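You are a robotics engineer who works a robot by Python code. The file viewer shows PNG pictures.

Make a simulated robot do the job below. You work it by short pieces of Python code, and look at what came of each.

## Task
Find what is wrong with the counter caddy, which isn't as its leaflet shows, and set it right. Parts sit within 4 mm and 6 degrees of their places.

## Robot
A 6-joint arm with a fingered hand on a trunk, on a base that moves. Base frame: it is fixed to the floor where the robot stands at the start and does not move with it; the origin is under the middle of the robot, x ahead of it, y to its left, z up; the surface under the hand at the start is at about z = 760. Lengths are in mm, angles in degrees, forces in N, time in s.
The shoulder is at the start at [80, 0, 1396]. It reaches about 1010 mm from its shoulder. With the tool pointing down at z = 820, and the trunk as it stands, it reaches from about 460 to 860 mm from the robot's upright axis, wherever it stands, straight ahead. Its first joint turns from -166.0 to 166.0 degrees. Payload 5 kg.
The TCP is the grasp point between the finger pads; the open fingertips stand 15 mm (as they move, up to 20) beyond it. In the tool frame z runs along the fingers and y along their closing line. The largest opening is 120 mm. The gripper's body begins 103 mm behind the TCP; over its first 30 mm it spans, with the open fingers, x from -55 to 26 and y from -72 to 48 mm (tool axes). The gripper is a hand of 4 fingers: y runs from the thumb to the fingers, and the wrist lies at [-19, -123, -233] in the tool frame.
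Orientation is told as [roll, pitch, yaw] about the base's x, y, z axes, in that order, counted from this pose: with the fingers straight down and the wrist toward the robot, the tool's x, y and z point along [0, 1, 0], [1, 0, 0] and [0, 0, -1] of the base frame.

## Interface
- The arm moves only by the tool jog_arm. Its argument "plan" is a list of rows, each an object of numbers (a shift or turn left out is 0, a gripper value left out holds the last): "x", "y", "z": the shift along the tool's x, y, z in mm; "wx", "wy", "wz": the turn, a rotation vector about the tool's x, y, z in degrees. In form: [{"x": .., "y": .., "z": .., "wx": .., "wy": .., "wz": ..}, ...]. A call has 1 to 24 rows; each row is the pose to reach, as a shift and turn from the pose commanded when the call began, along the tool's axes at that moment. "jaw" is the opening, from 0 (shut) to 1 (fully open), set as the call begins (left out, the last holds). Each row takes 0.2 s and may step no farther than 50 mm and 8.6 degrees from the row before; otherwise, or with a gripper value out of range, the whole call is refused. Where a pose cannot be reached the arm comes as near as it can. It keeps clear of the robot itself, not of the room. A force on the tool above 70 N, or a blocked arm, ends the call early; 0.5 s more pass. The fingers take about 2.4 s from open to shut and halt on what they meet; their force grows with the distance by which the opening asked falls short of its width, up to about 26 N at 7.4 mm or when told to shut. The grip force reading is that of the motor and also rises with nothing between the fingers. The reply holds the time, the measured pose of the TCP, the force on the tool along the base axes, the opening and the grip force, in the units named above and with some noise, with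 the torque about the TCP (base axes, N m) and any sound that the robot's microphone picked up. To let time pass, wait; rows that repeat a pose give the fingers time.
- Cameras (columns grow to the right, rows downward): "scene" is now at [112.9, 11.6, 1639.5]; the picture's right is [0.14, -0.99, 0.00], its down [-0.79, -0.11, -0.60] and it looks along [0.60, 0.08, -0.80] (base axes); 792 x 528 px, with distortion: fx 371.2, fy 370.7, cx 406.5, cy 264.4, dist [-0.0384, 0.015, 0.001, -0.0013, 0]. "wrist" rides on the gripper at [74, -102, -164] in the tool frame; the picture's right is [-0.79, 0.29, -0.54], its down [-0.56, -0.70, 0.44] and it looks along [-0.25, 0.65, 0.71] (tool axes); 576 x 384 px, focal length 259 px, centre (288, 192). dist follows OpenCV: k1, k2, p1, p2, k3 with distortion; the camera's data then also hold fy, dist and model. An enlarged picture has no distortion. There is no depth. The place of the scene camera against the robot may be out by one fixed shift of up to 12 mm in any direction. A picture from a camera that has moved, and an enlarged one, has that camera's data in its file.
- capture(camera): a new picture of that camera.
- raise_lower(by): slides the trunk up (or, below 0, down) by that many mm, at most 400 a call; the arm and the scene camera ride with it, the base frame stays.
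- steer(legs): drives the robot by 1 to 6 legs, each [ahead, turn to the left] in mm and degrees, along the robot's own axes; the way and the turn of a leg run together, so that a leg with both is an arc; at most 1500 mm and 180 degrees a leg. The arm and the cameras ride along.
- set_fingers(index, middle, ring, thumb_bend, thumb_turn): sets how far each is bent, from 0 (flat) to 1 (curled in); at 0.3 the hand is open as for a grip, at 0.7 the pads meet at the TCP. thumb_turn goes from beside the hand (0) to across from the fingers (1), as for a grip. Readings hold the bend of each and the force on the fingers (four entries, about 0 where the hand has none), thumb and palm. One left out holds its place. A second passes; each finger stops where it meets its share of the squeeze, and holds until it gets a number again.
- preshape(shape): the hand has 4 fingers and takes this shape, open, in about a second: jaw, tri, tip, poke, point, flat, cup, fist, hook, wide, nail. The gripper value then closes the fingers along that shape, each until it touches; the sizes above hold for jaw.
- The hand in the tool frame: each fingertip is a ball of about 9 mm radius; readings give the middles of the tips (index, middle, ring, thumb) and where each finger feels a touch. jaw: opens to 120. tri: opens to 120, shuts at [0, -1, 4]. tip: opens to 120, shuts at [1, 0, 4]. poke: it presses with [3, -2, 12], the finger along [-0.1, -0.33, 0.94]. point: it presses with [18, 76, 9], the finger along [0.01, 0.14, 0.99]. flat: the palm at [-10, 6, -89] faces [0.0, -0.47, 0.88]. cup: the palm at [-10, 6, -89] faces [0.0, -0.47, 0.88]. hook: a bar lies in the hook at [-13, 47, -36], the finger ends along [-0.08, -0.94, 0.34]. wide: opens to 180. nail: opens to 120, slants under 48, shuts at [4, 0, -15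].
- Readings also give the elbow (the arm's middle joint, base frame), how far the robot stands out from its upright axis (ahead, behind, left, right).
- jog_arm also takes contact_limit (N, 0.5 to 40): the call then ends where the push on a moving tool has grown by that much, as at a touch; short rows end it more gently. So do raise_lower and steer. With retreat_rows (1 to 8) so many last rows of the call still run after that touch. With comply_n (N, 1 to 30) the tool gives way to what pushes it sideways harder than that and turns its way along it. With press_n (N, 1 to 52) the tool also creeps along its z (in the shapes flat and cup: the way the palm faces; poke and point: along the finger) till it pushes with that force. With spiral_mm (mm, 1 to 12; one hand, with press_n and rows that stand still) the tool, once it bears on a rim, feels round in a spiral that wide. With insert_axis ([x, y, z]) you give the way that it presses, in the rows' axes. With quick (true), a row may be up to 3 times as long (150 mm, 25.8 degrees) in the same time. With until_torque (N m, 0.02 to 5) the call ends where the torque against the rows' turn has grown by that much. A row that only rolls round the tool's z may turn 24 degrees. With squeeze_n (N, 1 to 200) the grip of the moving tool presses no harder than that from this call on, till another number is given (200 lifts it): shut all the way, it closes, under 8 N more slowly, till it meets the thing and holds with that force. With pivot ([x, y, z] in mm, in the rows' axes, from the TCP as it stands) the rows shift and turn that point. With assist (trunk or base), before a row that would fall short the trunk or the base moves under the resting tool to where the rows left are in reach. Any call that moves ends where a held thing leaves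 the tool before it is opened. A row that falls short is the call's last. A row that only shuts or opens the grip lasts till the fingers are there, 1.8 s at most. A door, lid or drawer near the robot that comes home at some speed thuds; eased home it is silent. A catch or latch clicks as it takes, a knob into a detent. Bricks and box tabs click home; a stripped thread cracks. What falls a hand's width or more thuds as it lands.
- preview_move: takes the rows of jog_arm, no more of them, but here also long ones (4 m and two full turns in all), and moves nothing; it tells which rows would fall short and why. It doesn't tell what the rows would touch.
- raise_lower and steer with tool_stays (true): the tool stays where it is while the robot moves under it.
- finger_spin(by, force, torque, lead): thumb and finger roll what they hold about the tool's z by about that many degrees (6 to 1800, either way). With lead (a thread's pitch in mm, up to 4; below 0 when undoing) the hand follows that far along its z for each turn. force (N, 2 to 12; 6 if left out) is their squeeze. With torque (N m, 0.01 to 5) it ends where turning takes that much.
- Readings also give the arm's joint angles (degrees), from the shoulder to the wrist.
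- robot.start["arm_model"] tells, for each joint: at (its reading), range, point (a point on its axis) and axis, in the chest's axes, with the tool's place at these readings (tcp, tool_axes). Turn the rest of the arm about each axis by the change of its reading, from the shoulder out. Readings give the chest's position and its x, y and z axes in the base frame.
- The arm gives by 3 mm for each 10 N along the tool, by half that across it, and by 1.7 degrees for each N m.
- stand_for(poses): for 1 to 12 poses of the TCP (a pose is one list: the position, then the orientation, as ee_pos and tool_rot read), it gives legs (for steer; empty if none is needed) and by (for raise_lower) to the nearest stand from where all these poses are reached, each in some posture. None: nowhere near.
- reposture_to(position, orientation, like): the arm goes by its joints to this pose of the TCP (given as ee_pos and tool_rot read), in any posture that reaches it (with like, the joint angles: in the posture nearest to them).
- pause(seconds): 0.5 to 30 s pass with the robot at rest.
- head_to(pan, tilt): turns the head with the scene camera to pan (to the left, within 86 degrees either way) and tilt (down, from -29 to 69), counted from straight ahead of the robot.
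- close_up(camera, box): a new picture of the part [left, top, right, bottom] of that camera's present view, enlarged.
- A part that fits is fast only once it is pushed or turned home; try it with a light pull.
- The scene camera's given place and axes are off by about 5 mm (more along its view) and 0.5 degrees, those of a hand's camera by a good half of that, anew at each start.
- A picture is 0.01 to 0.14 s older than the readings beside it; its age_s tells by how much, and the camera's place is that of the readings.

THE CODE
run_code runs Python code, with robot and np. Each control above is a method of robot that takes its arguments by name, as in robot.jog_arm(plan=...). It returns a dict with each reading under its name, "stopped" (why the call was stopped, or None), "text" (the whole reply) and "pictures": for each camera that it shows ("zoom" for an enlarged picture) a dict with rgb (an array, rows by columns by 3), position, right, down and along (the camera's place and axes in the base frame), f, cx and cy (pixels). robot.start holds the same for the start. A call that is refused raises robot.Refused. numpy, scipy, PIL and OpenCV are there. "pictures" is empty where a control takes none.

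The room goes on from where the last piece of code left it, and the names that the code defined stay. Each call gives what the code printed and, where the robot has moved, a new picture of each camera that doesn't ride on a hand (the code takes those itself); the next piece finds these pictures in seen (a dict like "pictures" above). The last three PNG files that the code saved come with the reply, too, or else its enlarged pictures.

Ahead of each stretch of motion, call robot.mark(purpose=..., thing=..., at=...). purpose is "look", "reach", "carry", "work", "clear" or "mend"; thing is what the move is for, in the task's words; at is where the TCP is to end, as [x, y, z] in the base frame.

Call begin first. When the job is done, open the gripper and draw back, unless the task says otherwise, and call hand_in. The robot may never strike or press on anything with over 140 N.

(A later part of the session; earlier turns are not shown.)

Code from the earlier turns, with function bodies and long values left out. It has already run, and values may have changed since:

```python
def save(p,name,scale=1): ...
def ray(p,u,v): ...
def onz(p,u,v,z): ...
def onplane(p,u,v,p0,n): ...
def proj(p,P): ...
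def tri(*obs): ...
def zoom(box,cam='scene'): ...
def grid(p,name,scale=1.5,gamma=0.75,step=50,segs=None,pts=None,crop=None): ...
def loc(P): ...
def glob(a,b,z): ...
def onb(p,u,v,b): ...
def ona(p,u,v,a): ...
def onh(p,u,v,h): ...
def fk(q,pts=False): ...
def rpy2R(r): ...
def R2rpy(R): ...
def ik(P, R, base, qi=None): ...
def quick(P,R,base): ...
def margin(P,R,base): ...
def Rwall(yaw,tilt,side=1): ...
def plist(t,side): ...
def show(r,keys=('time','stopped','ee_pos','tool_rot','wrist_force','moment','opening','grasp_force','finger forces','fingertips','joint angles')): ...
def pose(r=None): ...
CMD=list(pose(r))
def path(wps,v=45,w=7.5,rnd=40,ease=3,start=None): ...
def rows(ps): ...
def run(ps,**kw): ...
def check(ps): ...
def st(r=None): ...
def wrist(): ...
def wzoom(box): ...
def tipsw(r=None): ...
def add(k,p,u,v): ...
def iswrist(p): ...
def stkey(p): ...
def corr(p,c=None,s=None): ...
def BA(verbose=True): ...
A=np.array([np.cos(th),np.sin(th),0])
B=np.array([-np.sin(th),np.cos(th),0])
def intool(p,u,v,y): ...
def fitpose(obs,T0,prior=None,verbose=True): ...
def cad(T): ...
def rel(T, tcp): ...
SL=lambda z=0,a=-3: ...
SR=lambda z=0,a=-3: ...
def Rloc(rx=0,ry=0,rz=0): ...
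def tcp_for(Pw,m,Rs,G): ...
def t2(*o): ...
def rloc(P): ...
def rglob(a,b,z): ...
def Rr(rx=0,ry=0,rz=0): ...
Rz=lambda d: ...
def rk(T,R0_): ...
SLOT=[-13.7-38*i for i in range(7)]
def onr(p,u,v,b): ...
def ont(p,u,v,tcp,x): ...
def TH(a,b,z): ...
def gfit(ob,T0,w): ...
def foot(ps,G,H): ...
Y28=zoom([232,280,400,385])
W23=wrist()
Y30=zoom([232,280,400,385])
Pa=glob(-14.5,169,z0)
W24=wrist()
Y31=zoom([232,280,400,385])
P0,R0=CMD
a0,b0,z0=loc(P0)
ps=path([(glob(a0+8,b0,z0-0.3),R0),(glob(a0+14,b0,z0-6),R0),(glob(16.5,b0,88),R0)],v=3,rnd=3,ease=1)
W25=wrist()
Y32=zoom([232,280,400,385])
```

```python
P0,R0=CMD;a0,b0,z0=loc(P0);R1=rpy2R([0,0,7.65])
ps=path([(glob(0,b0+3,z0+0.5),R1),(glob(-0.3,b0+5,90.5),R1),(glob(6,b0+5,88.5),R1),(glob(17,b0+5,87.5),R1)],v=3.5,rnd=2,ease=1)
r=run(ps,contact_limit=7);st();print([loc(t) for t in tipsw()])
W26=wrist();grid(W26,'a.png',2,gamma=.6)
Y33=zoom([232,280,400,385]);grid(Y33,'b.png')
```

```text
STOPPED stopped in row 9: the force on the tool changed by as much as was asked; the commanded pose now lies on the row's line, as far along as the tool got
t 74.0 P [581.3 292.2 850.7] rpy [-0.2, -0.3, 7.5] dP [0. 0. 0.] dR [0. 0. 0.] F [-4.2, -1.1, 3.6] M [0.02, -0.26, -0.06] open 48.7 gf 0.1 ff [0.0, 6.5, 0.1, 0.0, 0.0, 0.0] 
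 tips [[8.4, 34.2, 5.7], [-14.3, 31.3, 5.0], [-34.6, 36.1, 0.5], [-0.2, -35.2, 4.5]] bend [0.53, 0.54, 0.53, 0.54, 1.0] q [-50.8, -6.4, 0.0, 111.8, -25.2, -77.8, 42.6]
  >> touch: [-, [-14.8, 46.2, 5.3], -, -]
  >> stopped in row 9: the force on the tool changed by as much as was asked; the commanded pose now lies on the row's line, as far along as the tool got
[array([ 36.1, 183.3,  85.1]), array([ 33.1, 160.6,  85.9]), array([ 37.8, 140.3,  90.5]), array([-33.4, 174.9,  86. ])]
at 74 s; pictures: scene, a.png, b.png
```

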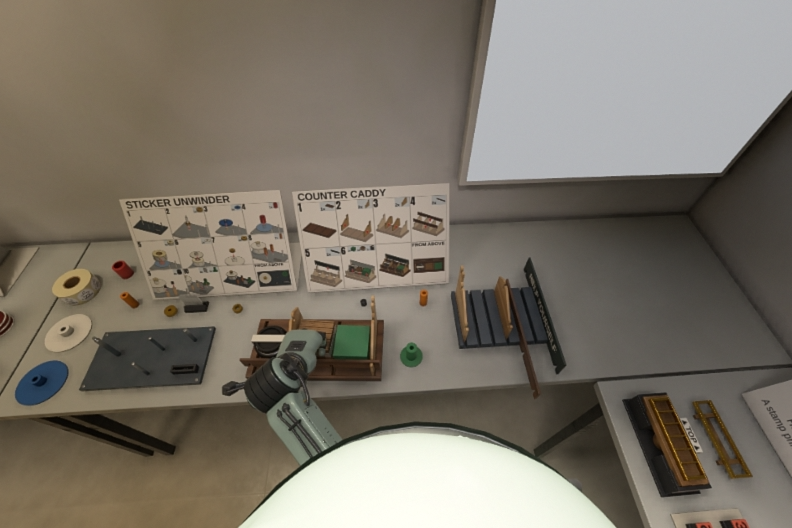

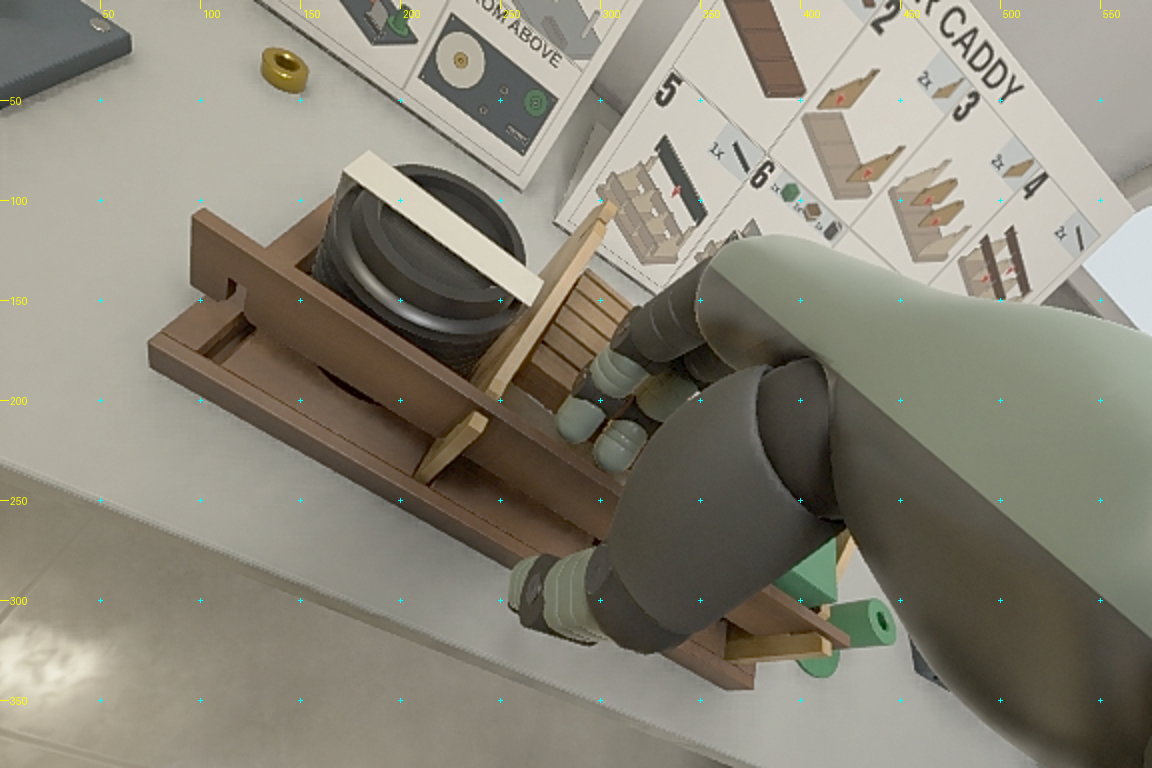

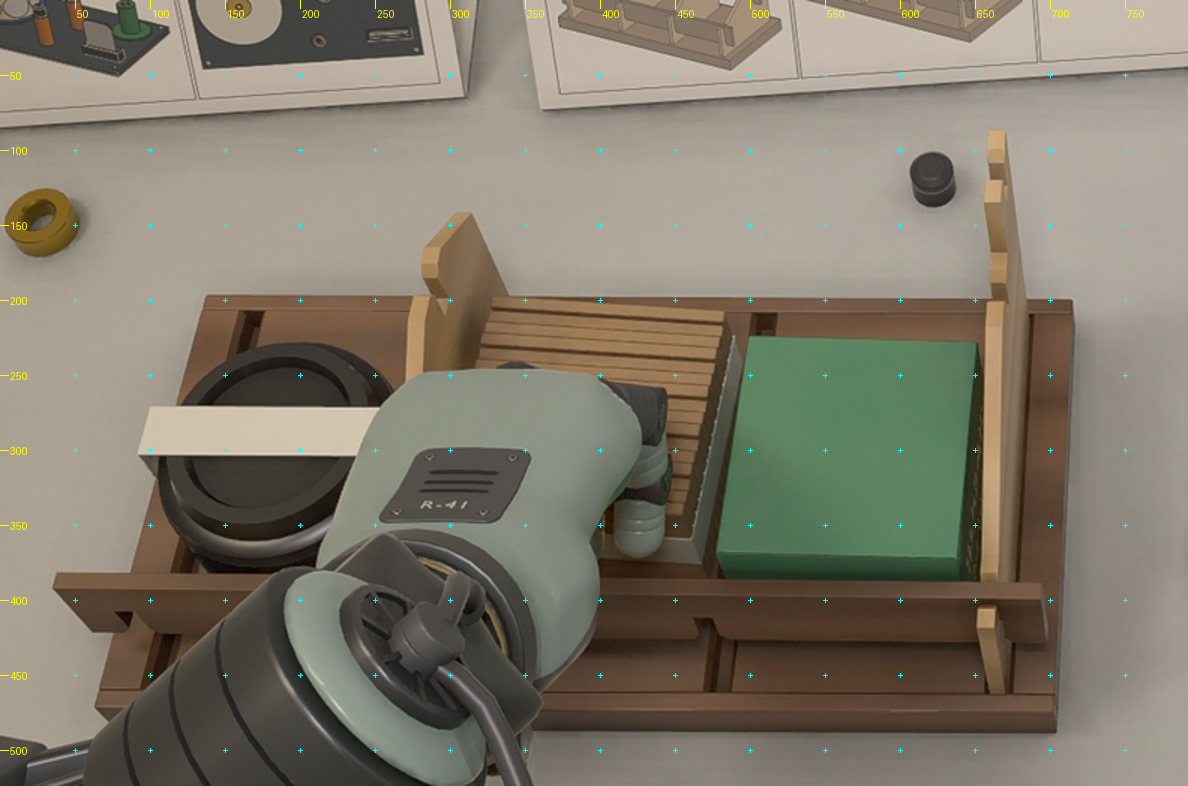

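```python
P0,R0=CMD;a0,b0,z0=loc(P0);print(a0,b0,z0)
ps=path([(glob(a0+1,b0-1,z0+1.6),R1),(glob(a0+15.5,b0-1,z0+1.8),R1)],v=[1.5,3],rnd=1,ease=1)
r=run(ps,contact_limit=7);st();print([loc(t) for t in tipsw()])
W27=wrist();grid(W27,'a.png',2,gamma=.6)
Y34=zoom([232,280,400,385]);grid(Y34,'b.png')
```

```text
1.8145319336936867 175.01613489579069 90.70000000000005
t 76.1 P [598.  293.6 850.7] rpy [0.4, 0.5, 7.9] dP [ 1.2  0.3 -1.8] dR [0.3 0.5 0.2] F [-4.2, -1.2, 4.8] M [-0.04, -0.25, -0.08] open 48.8 gf 0.0 ff [0.0, 6.4, 0.0, 0.0, 0.0, 0.0] 
 tips [[8.4, 34.2, 5.7], [-15.1, 32.7, 4.9], [-34.6, 36.1, 0.5], [-0.2, -35.2, 4.5]] bend [0.53, 0.54, 0.53, 0.54, 1.0] q [-48.3, -4.8, 0.0, 110.5, -23.2, -77.2, 40.1]
  >> touch: [-, [-13.8, 46.0, 4.6], -, -]
[array([ 52.7, 182.8,  84.8]), array([ 51.3, 159.3,  85.4]), array([ 54.8, 139.7,  89.6]), array([-16.7, 173.9,  86.5])]
at 76 s; pictures: scene, a.png, b.png
```

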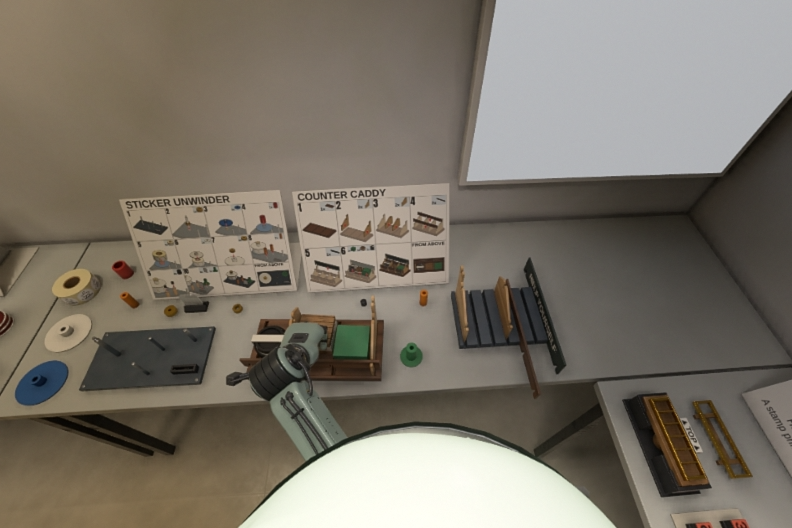

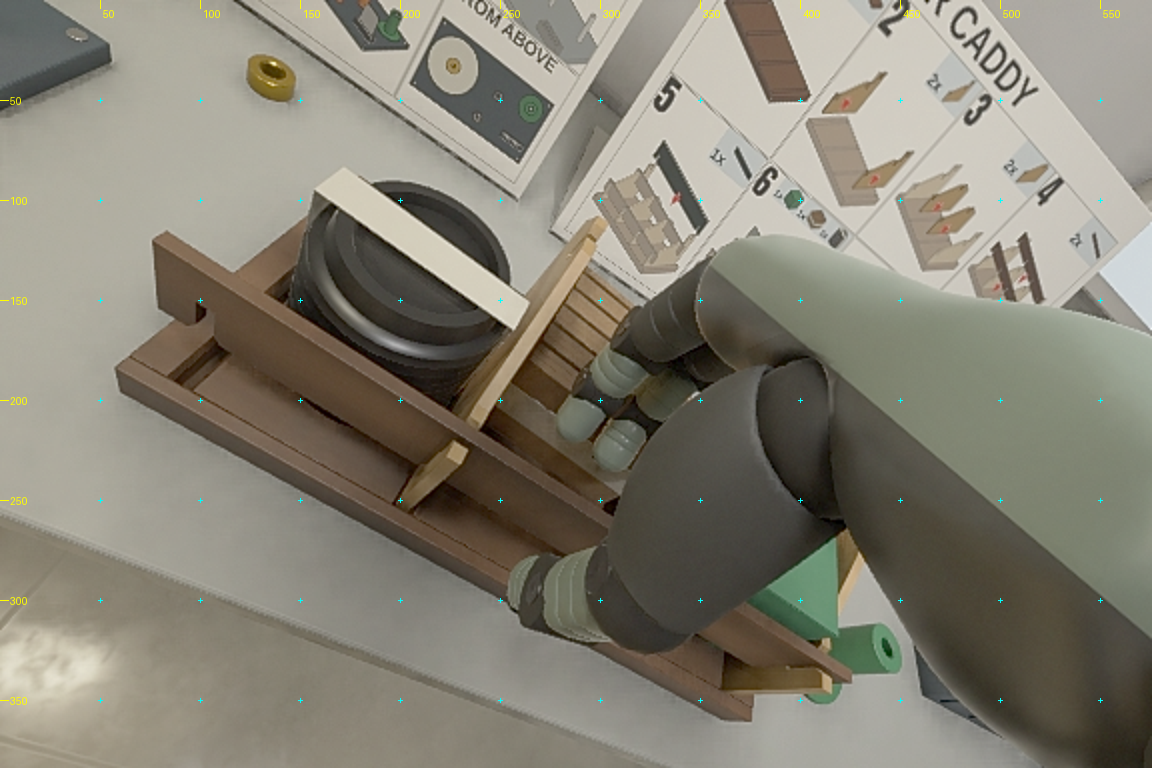

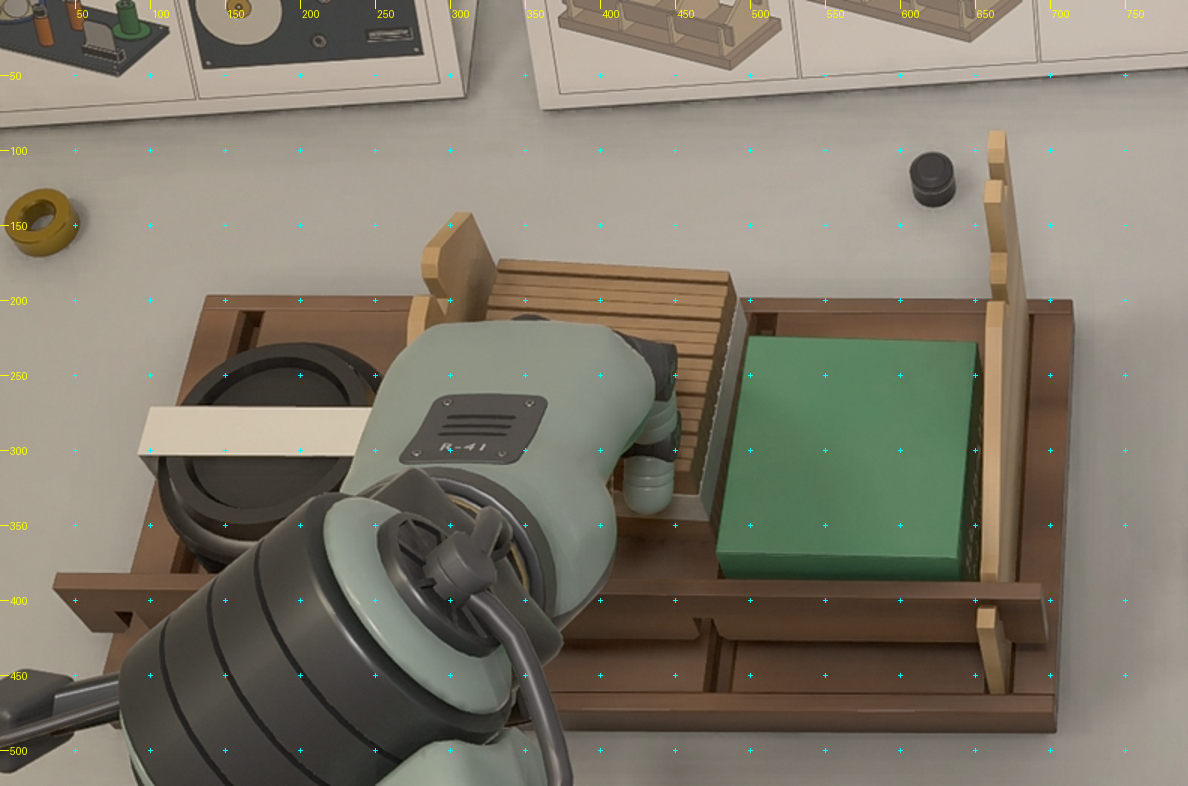

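```python
c=corr(Y34)
print('pack BL',onh(c,333,173,85.3),'BR',onh(c,485,181,85.3),'FR',onh(c,464,307,85.3))
c=corr(Y28);print('before BR',onh(c,469,238,85.3),'FR',onh(c,451,378,85.3))
W27a=wzoom([50,100,170,210]);W27b=wzoom([340,290,440,372]);W27c=wzoom([185,100,325,265])
grid(W27a,'a.png',2,gamma=.6);grid(W27b,'b.png',2,gamma=.6);grid(W27c,'c.png',2,gamma=.6)
```

```text
pack BL [145.4 207.5  85.3] BR [141.4 123.1  85.3] FR [ 66.4 124.7  85.3]
before BR [106.8 127.2  85.3] FR [ 27.5 126.   85.3]
at 76 s; pictures: a.png, b.png, c.png
```

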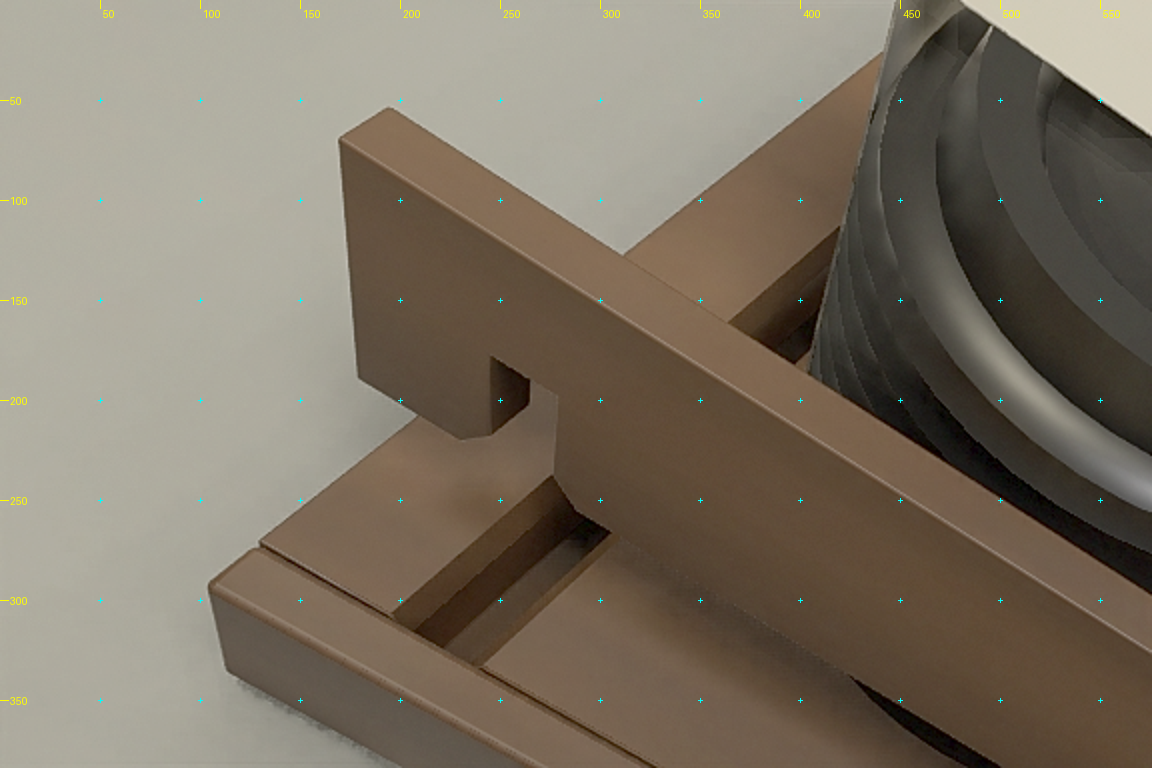

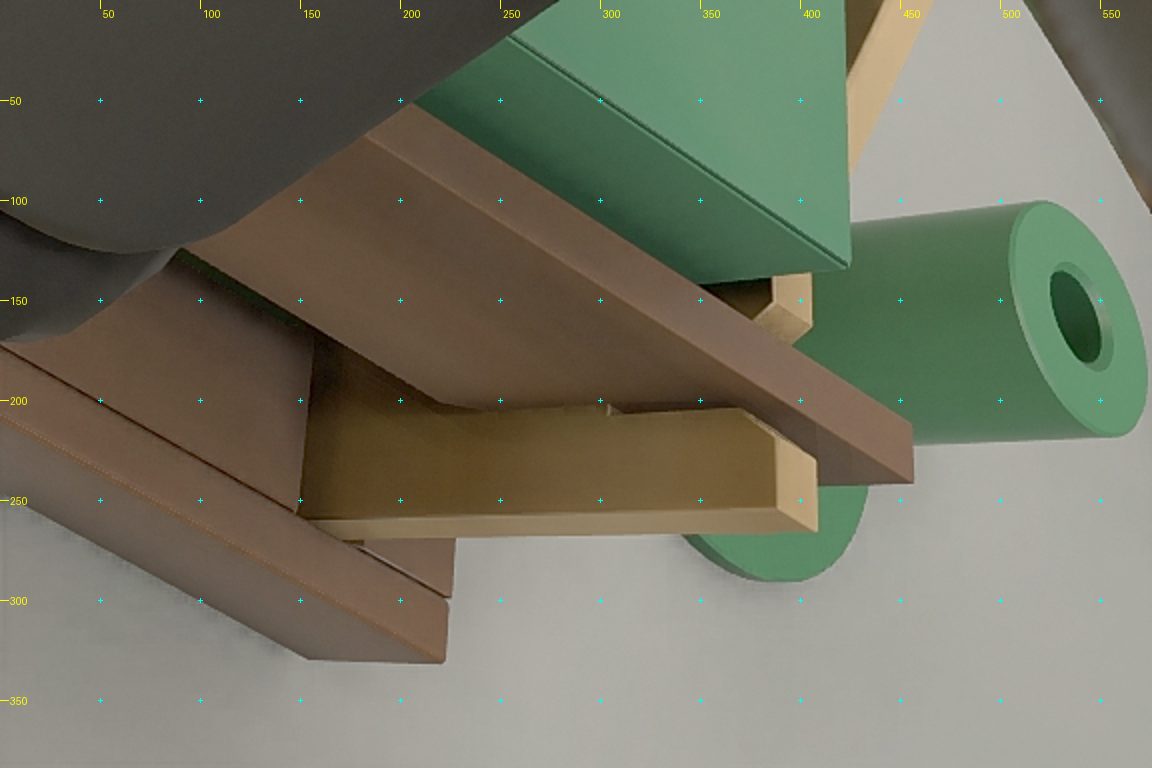

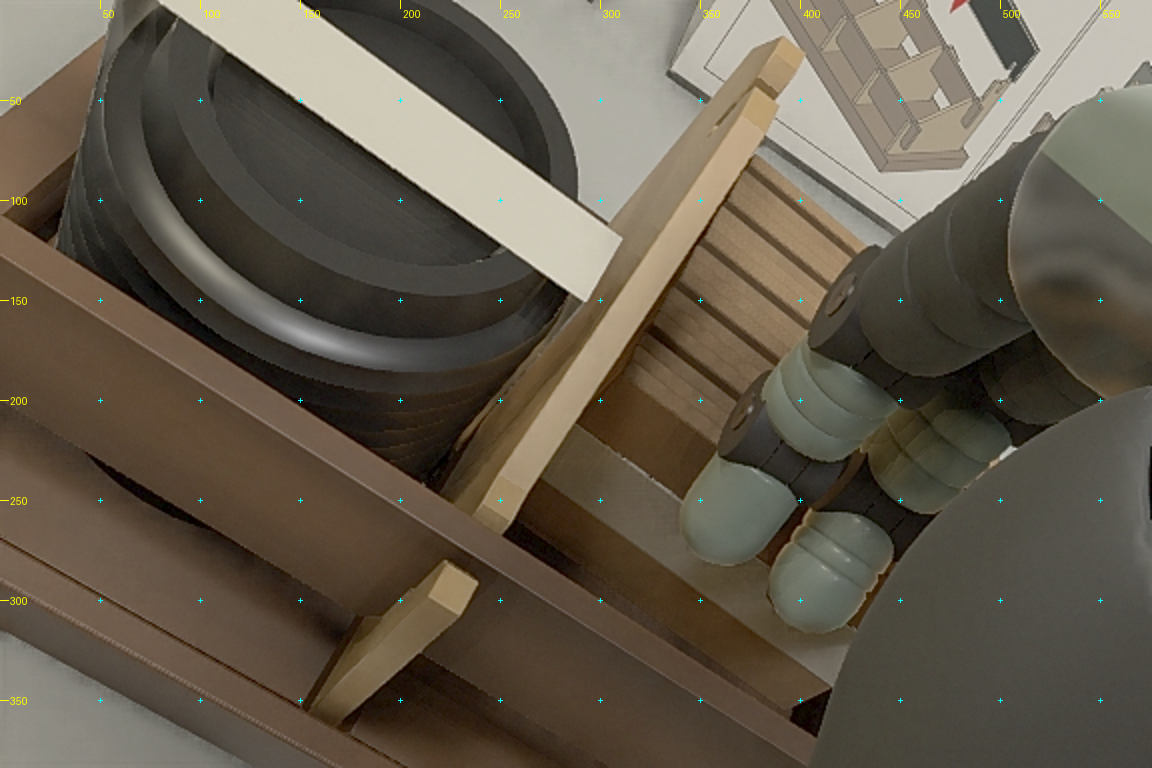

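```python
P0,R0=CMD;a0,b0,z0=loc(P0)
ps=path([(glob(a0-5,b0-3,z0+0.5),R1),(glob(a0-5,b0-15,z0+0.5),R1),(glob(a0+4.5,b0-15,z0+1),R1)],v=[4,6,2.5],rnd=2,ease=1)
r=run(ps,contact_limit=8);st();print([loc(t) for t in tipsw()])
Y35=zoom([232,280,400,385]);grid(Y35,'b.png')
for x in [('FLtop',W27a,104,292),('FLbot',W27a,113,335),('FRtop',W27b,222,332),('FRbot',W27b,154,329),('g0 FL',W27a,197,306),('g0 FR',W27a,242,333),('rim F',W27b,225,299),('green hole',W27b,538,156),('bail BR',W27c,311,119),('bail FR',W27c,293,151),('leaf BL',W27c,333,37)]: add(*x)
new={'f2 L':[(W27a,169,70),(Y34,35,392)],'f2 Lb':[(W27a,194.5,53.5),(Y34,38,382)],'f2 Lbot':[(W27a,179,189),(Y34,62,421)],'f2 R':[(W27b,457,241.5),(Y34,694,400)],'f2 Rb':[(W27b,456,212),(Y34,694,390)],'w2 fL':[(W27b,388.5,254),(Y34,651,416)],'w2 fR':[(W27b,409,266),(Y34,663,416)]}
for k,o in new.items():
    for x in o: add(k,*x)
PT,ZT=BA(False)
for k in list(new)+['BLtop','FLtop','FRtop','BRtop','rim F','rim B','g0 FL','g0 FR','g0 BL','g0 BR']: print(k,loc(PT[k]))
print('div front',onh(corr(W27c),214,296,85),onh(corr(W27c),230,307,85))
```

```text
t 78.3 P [605.1 280.2 851.3] rpy [0.4, 0.7, 8.1] dP [ 1.8  1.2 -2.2] dR [0.3 0.7 0.4] F [-0.1, 0.6, 0.5] M [0.04, -0.03, -0.01] open 49.5 gf 0.0 ff [0.0, 0.9, 0.1, 0.0, 0.1, 0.0] 
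 tips [[8.4, 34.2, 5.7], [-14.6, 33.7, 5.2], [-34.6, 36.1, 0.5], [-0.2, -35.2, 4.5]] bend [0.53, 0.54, 0.53, 0.54, 1.0] q [-45.6, -5.4, 0.0, 111.3, -21.6, -76.5, 37.4]
  >> touch: [-, [-15.3, 48.4, 5.4], -, -]
[array([ 57.9, 168.7,  85.2]), array([ 57.6, 145.7,  85.6]), array([ 60.2, 125.6,  90.1]), array([-11.4, 159.5,  87.2])]
scene [-0.92, -5.81, -4.12, -0.01, 0.23, -0.21] 
wrist [-0.11, -0.39, 1.98, 0.16, 0.19, 0.09] table 762.3 cost 80.4 known res [0.9 0.4 1.4 2.5 1.2]
f2 L [ 17.1 336.2  85.6]
f2 Lb [ 21.5 335.1  87.7]
f2 Lbot [ 17.9 336.8  44.7]
f2 R [17.   1.2 85.2]
f2 Rb [22.4  1.5 85.6]
w2 fL [ 6.7 22.2 85.4]
w2 fR [ 6.9 16.2 85.3]
BLtop [162.5 338.3  24.8]
FLtop [ -1.1 338.2  24. ]
FRtop [ 0.2 -0.9 23.9]
BRtop [165.2   0.1  22.1]
rim F [ 6.7 -0.4 24.5]
rim B [159.   -0.   23.5]
g0 FL [  5.3 323.3  25.6]
g0 FR [  5.2 312.8  25.4]
g0 BL [154.  323.8  28.2]
g0 BR [154.6 313.4  27. ]
div front [  7.7 222.3  85. ] [  7.4 216.3  85. ]
at 78 s; pictures: scene, b.png
```

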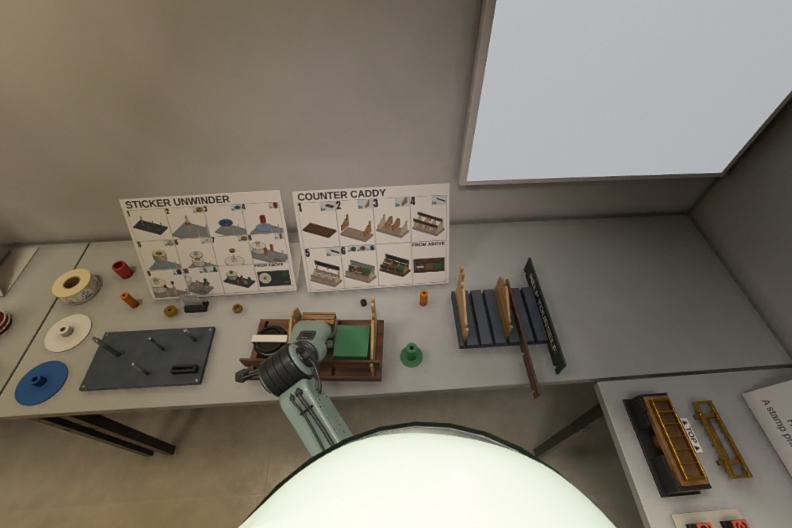

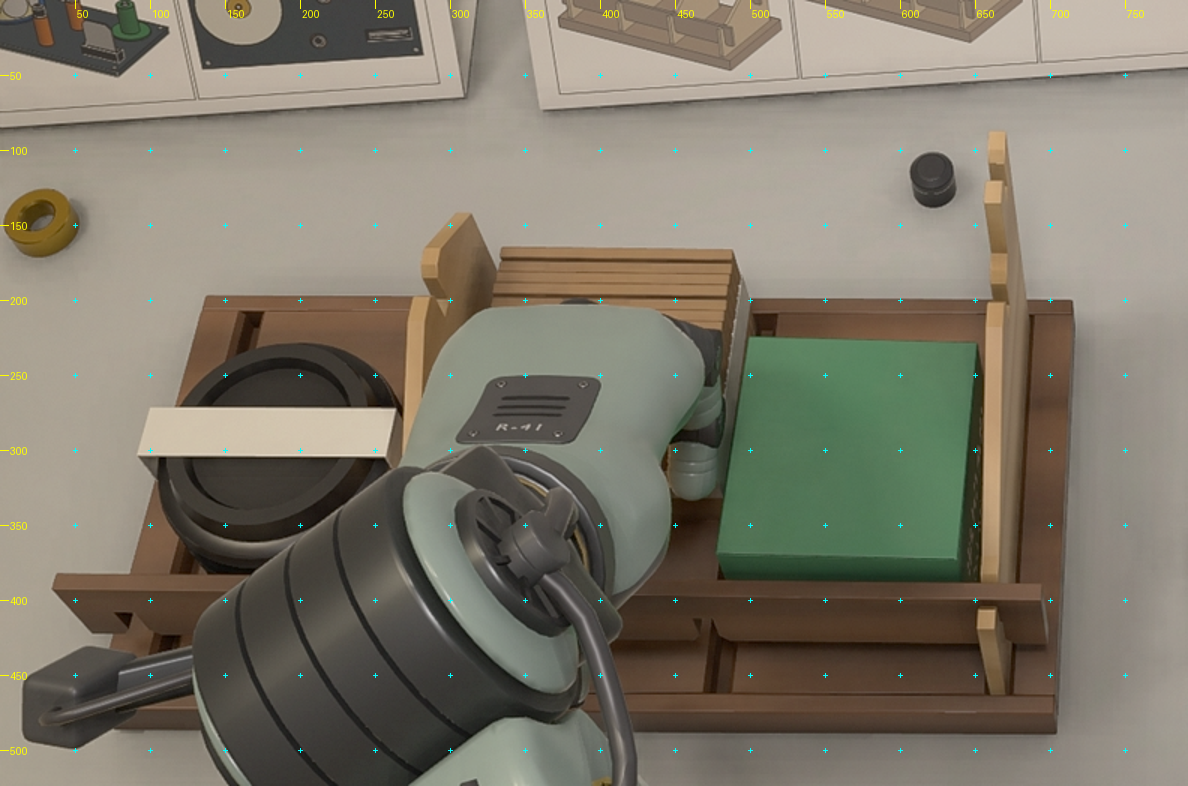

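```python
c=corr(Y35);print('pack BL',onh(c,334,164,85.3),'BR',onh(c,488,166,85.3))
CMD[:]=pose();P0,R0=CMD;a0,b0,z0=loc(P0)
Rg=rpy2R([0,0,7.65+3]);g=(glob(19.9,189,79.5),Rg)
robot.mark(purpose='reach',thing='front rail of the counter caddy',at=g[0].tolist())
r=run(path([(glob(19,b0+5,z0),R0),(glob(19.9,187,87),Rg),g],v=[5,10,5],rnd=3,ease=1.5),jaw=0.17);st();print(loc(pose()[0]))
r=run([g],jaw=0.008,squeeze_n=18);st();print(r.get('mean force'));P,R=pose();print(loc(P),[loc(P+R@np.array(t)) for t in r.get('touch',[]) if t is not None and len(t)==3])
W28=wrist();grid(W28,'a.png',2,gamma=.6)
```

```text
pack BL [151.2 208.1  85.3] BR [151.  122.6  85.3]
t 80.0 P [598.6 307.6 839. ] rpy [-0.1, 0.0, 10.4] dP [ 1.2 -0.9 -0.5] dR [-0.1 -0.  -0.2] F [1.1, -0.1, -0.1] M [-0.02, 0.0, 0.0] open 20.4 gf 0.1 ff [0.0, 0.0, 0.0, 0.0, 0.1, 0.0] 
 tips [[7.6, 18.9, 5.3], [-14.3, 19.0, 5.8], [-35.0, 19.6, 1.3], [0.0, -18.8, 3.6]] bend [0.63, 0.63, 0.63, 0.63, 1.0] q [-49.5, -4.0, 0.0, 107.4, -23.4, -74.4, 39.7]
[ 21. 188.  79.]
t 81.3 P [598.  307.7 838.4] rpy [-0.1, 0.0, 10.5] dP [ 0.6 -0.8 -1.1] dR [-0.1 -0.  -0.1] F [2.1, 0.4, 0.4] M [0.01, 0.01, 0.06] open 1.4 gf 17.8 ff [9.2, 2.2, 2.8, 0.0, 12.3, 0.0] 
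 tips [[7.8, 6.8, 5.3], [-14.1, 8.0, 3.2], [-35.7, 6.1, 0.0], [0.2, -11.7, 3.0]] bend [0.7, 0.7, 0.7, 0.68, 1.0] q [-49.5, -4.0, 0.0, 107.5, -23.4, -74.4, 39.5]
  >> touch: [[7.7, 1.1, 4.6], [-14.4, -0.5, 4.4], [-36.8, -1.3, 1.2], [-0.3, -5.4, 3.1]]
[0.51, 0.07, 0.52]
[ 20.4 188.2  78.4] [array([ 21.1, 195.9,  73.8]), array([ 20.6, 173.7,  74. ]), array([ 21. , 151.3,  77.3]), array([ 15.1, 187.6,  75.3])]
at 81 s; pictures: scene, a.png
```

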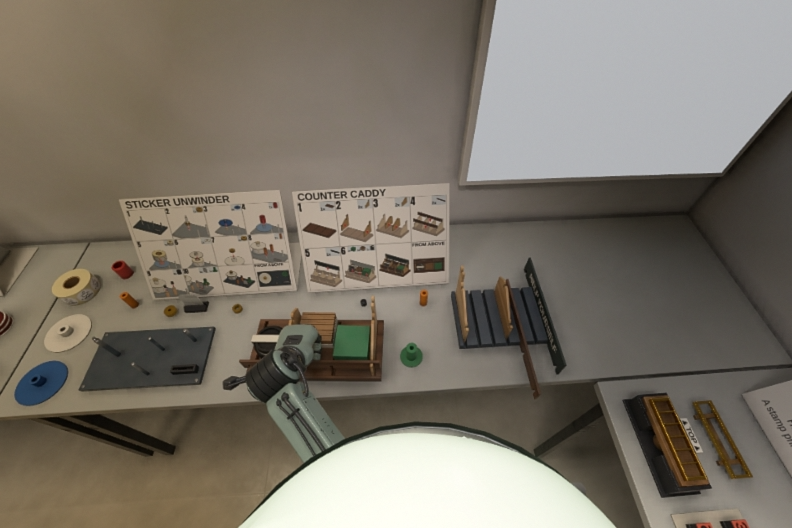

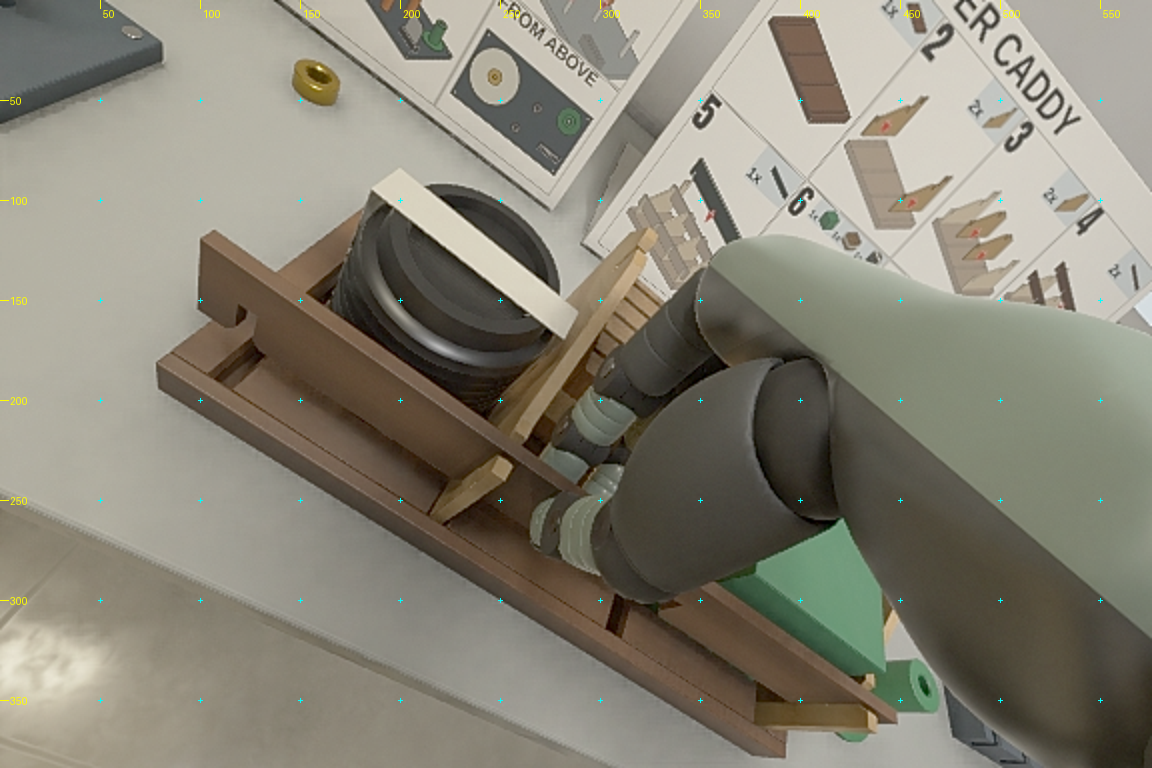

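```python
CMD[:]=pose();P0,R0=CMD
robot.mark(purpose='carry',thing='front rail of the counter caddy',at=rglob(-3,SLOT[2],42).tolist())
R1=Rz(0.8)@R0
r=run([(P0+1.0*A,R0),(P0+1.7*A,R1),(P0+1.7*A+[0,0,2],R1),(P0+1.7*A+[0,0,5],R1),(P0+1.7*A+[0,0,8],R1),(P0+1.7*A+[0,0,8],R1),(P0+1.7*A+[0,0,8],R1)],contact_limit=4);st();print(r.get('mean force'))
P,R=pose();print(loc(P),[loc(P+R@np.array(t)) for t in r.get('touch',[]) if t is not None and len(t)==3])
W29=wrist();grid(W29,'a.png',2,gamma=.6)
```

```text
t 82.9 P [599.3 309.3 846.2] rpy [-0.1, -0.3, 11.1] dP [-0.4  1.4 -0.2] dR [ 0.1 -0.3 -0.2] F [1.3, -0.2, -0.9] M [0.0, 0.0, 0.07] open 0.2 gf 18.6 ff [11.1, 2.2, 3.7, 0.0, 16.6, 0.0] 
 tips [[7.8, 6.8, 5.3], [-13.6, 7.3, 4.2], [-36.0, 5.2, 0.9], [0.2, -11.7, 3.0]] bend [0.7, 0.71, 0.71, 0.68, 1.0] q [-49.2, -3.8, 0.0, 108.6, -22.7, -75.1, 38.1]
  >> touch: [[8.3, 1.0, 5.0], [-13.7, 0.6, 2.6], [-35.1, -1.4, 1.9], [0.4, -5.1, 4.1]]
[0.49, 0.08, -0.91]
[ 21.9 189.6  86.2] [array([ 22.5, 197.9,  81.2]), array([ 23.4, 175.9,  83.6]), array([ 22.7, 154.4,  84.4]), array([ 16.8, 189.7,  82.1])]
at 83 s; pictures: scene, a.png
```

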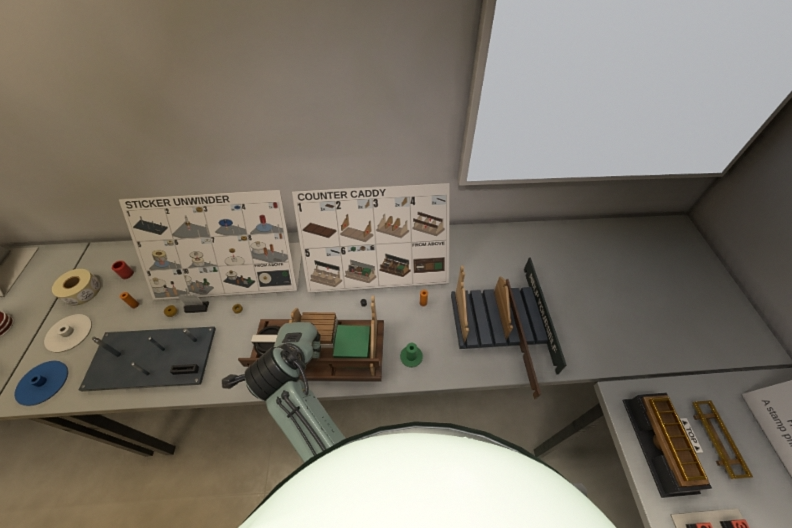

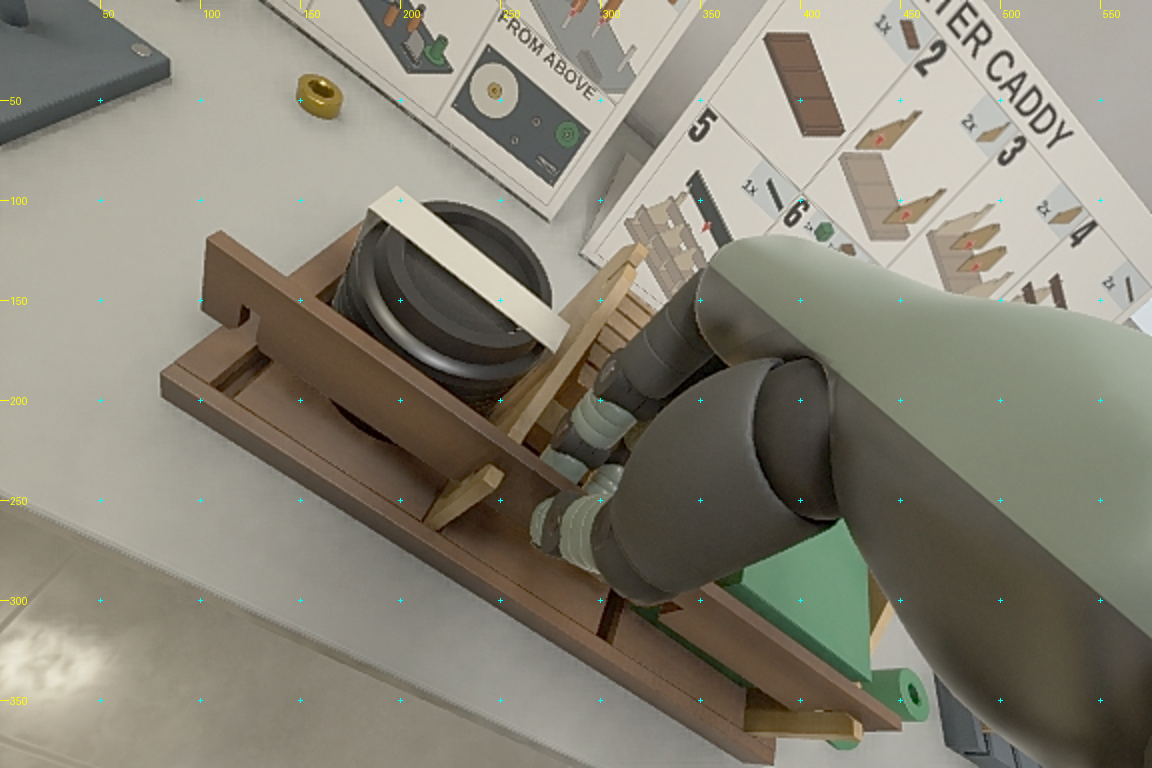

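```python
P0,R0=CMD;R1=Rz(1.2)@R0
r=run(path([(P0-0.8*B+[0,0,4],R1),(P0-0.8*B+[0,0,40],R1)],v=[3,5],w=.7,rnd=1,ease=1),contact_limit=2.5);st()
W30a=wzoom([70,100,170,190]);W30b=wzoom([370,310,470,384]);Y36=zoom([232,280,400,385])
grid(W30a,'a.png',2,gamma=.6);grid(W30b,'b.png',2,gamma=.6);grid(Y36,'c.png')
```

```text
t 85.4 P [597.9 307.  887.5] rpy [0.0, -0.2, 12.1] dP [-1.9 -0.1  1.1] dR [ 0.1 -0.2 -0.4] F [-0.6, -0.6, -0.3] M [-0.02, -0.03, 0.01] open 0.1 gf 18.0 ff [12.1, 1.9, 2.9, 0.0, 16.9, 0.1] 
 tips [[8.4, 7.0, 5.0], [-15.4, 7.3, 3.1], [-36.1, 3.5, -0.1], [1.4, -11.8, 3.4]] bend [0.69, 0.71, 0.71, 0.68, 1.0] q [-48.6, -3.0, 0.0, 114.6, -21.4, -80.8, 34.2]
  >> touch: [[8.8, 2.1, 5.8], [-14.0, 0.1, 3.1], [-34.9, -1.8, 0.6], [0.1, -5.2, 3.9]]
at 86 s; pictures: scene, a.png, b.png, c.png
```

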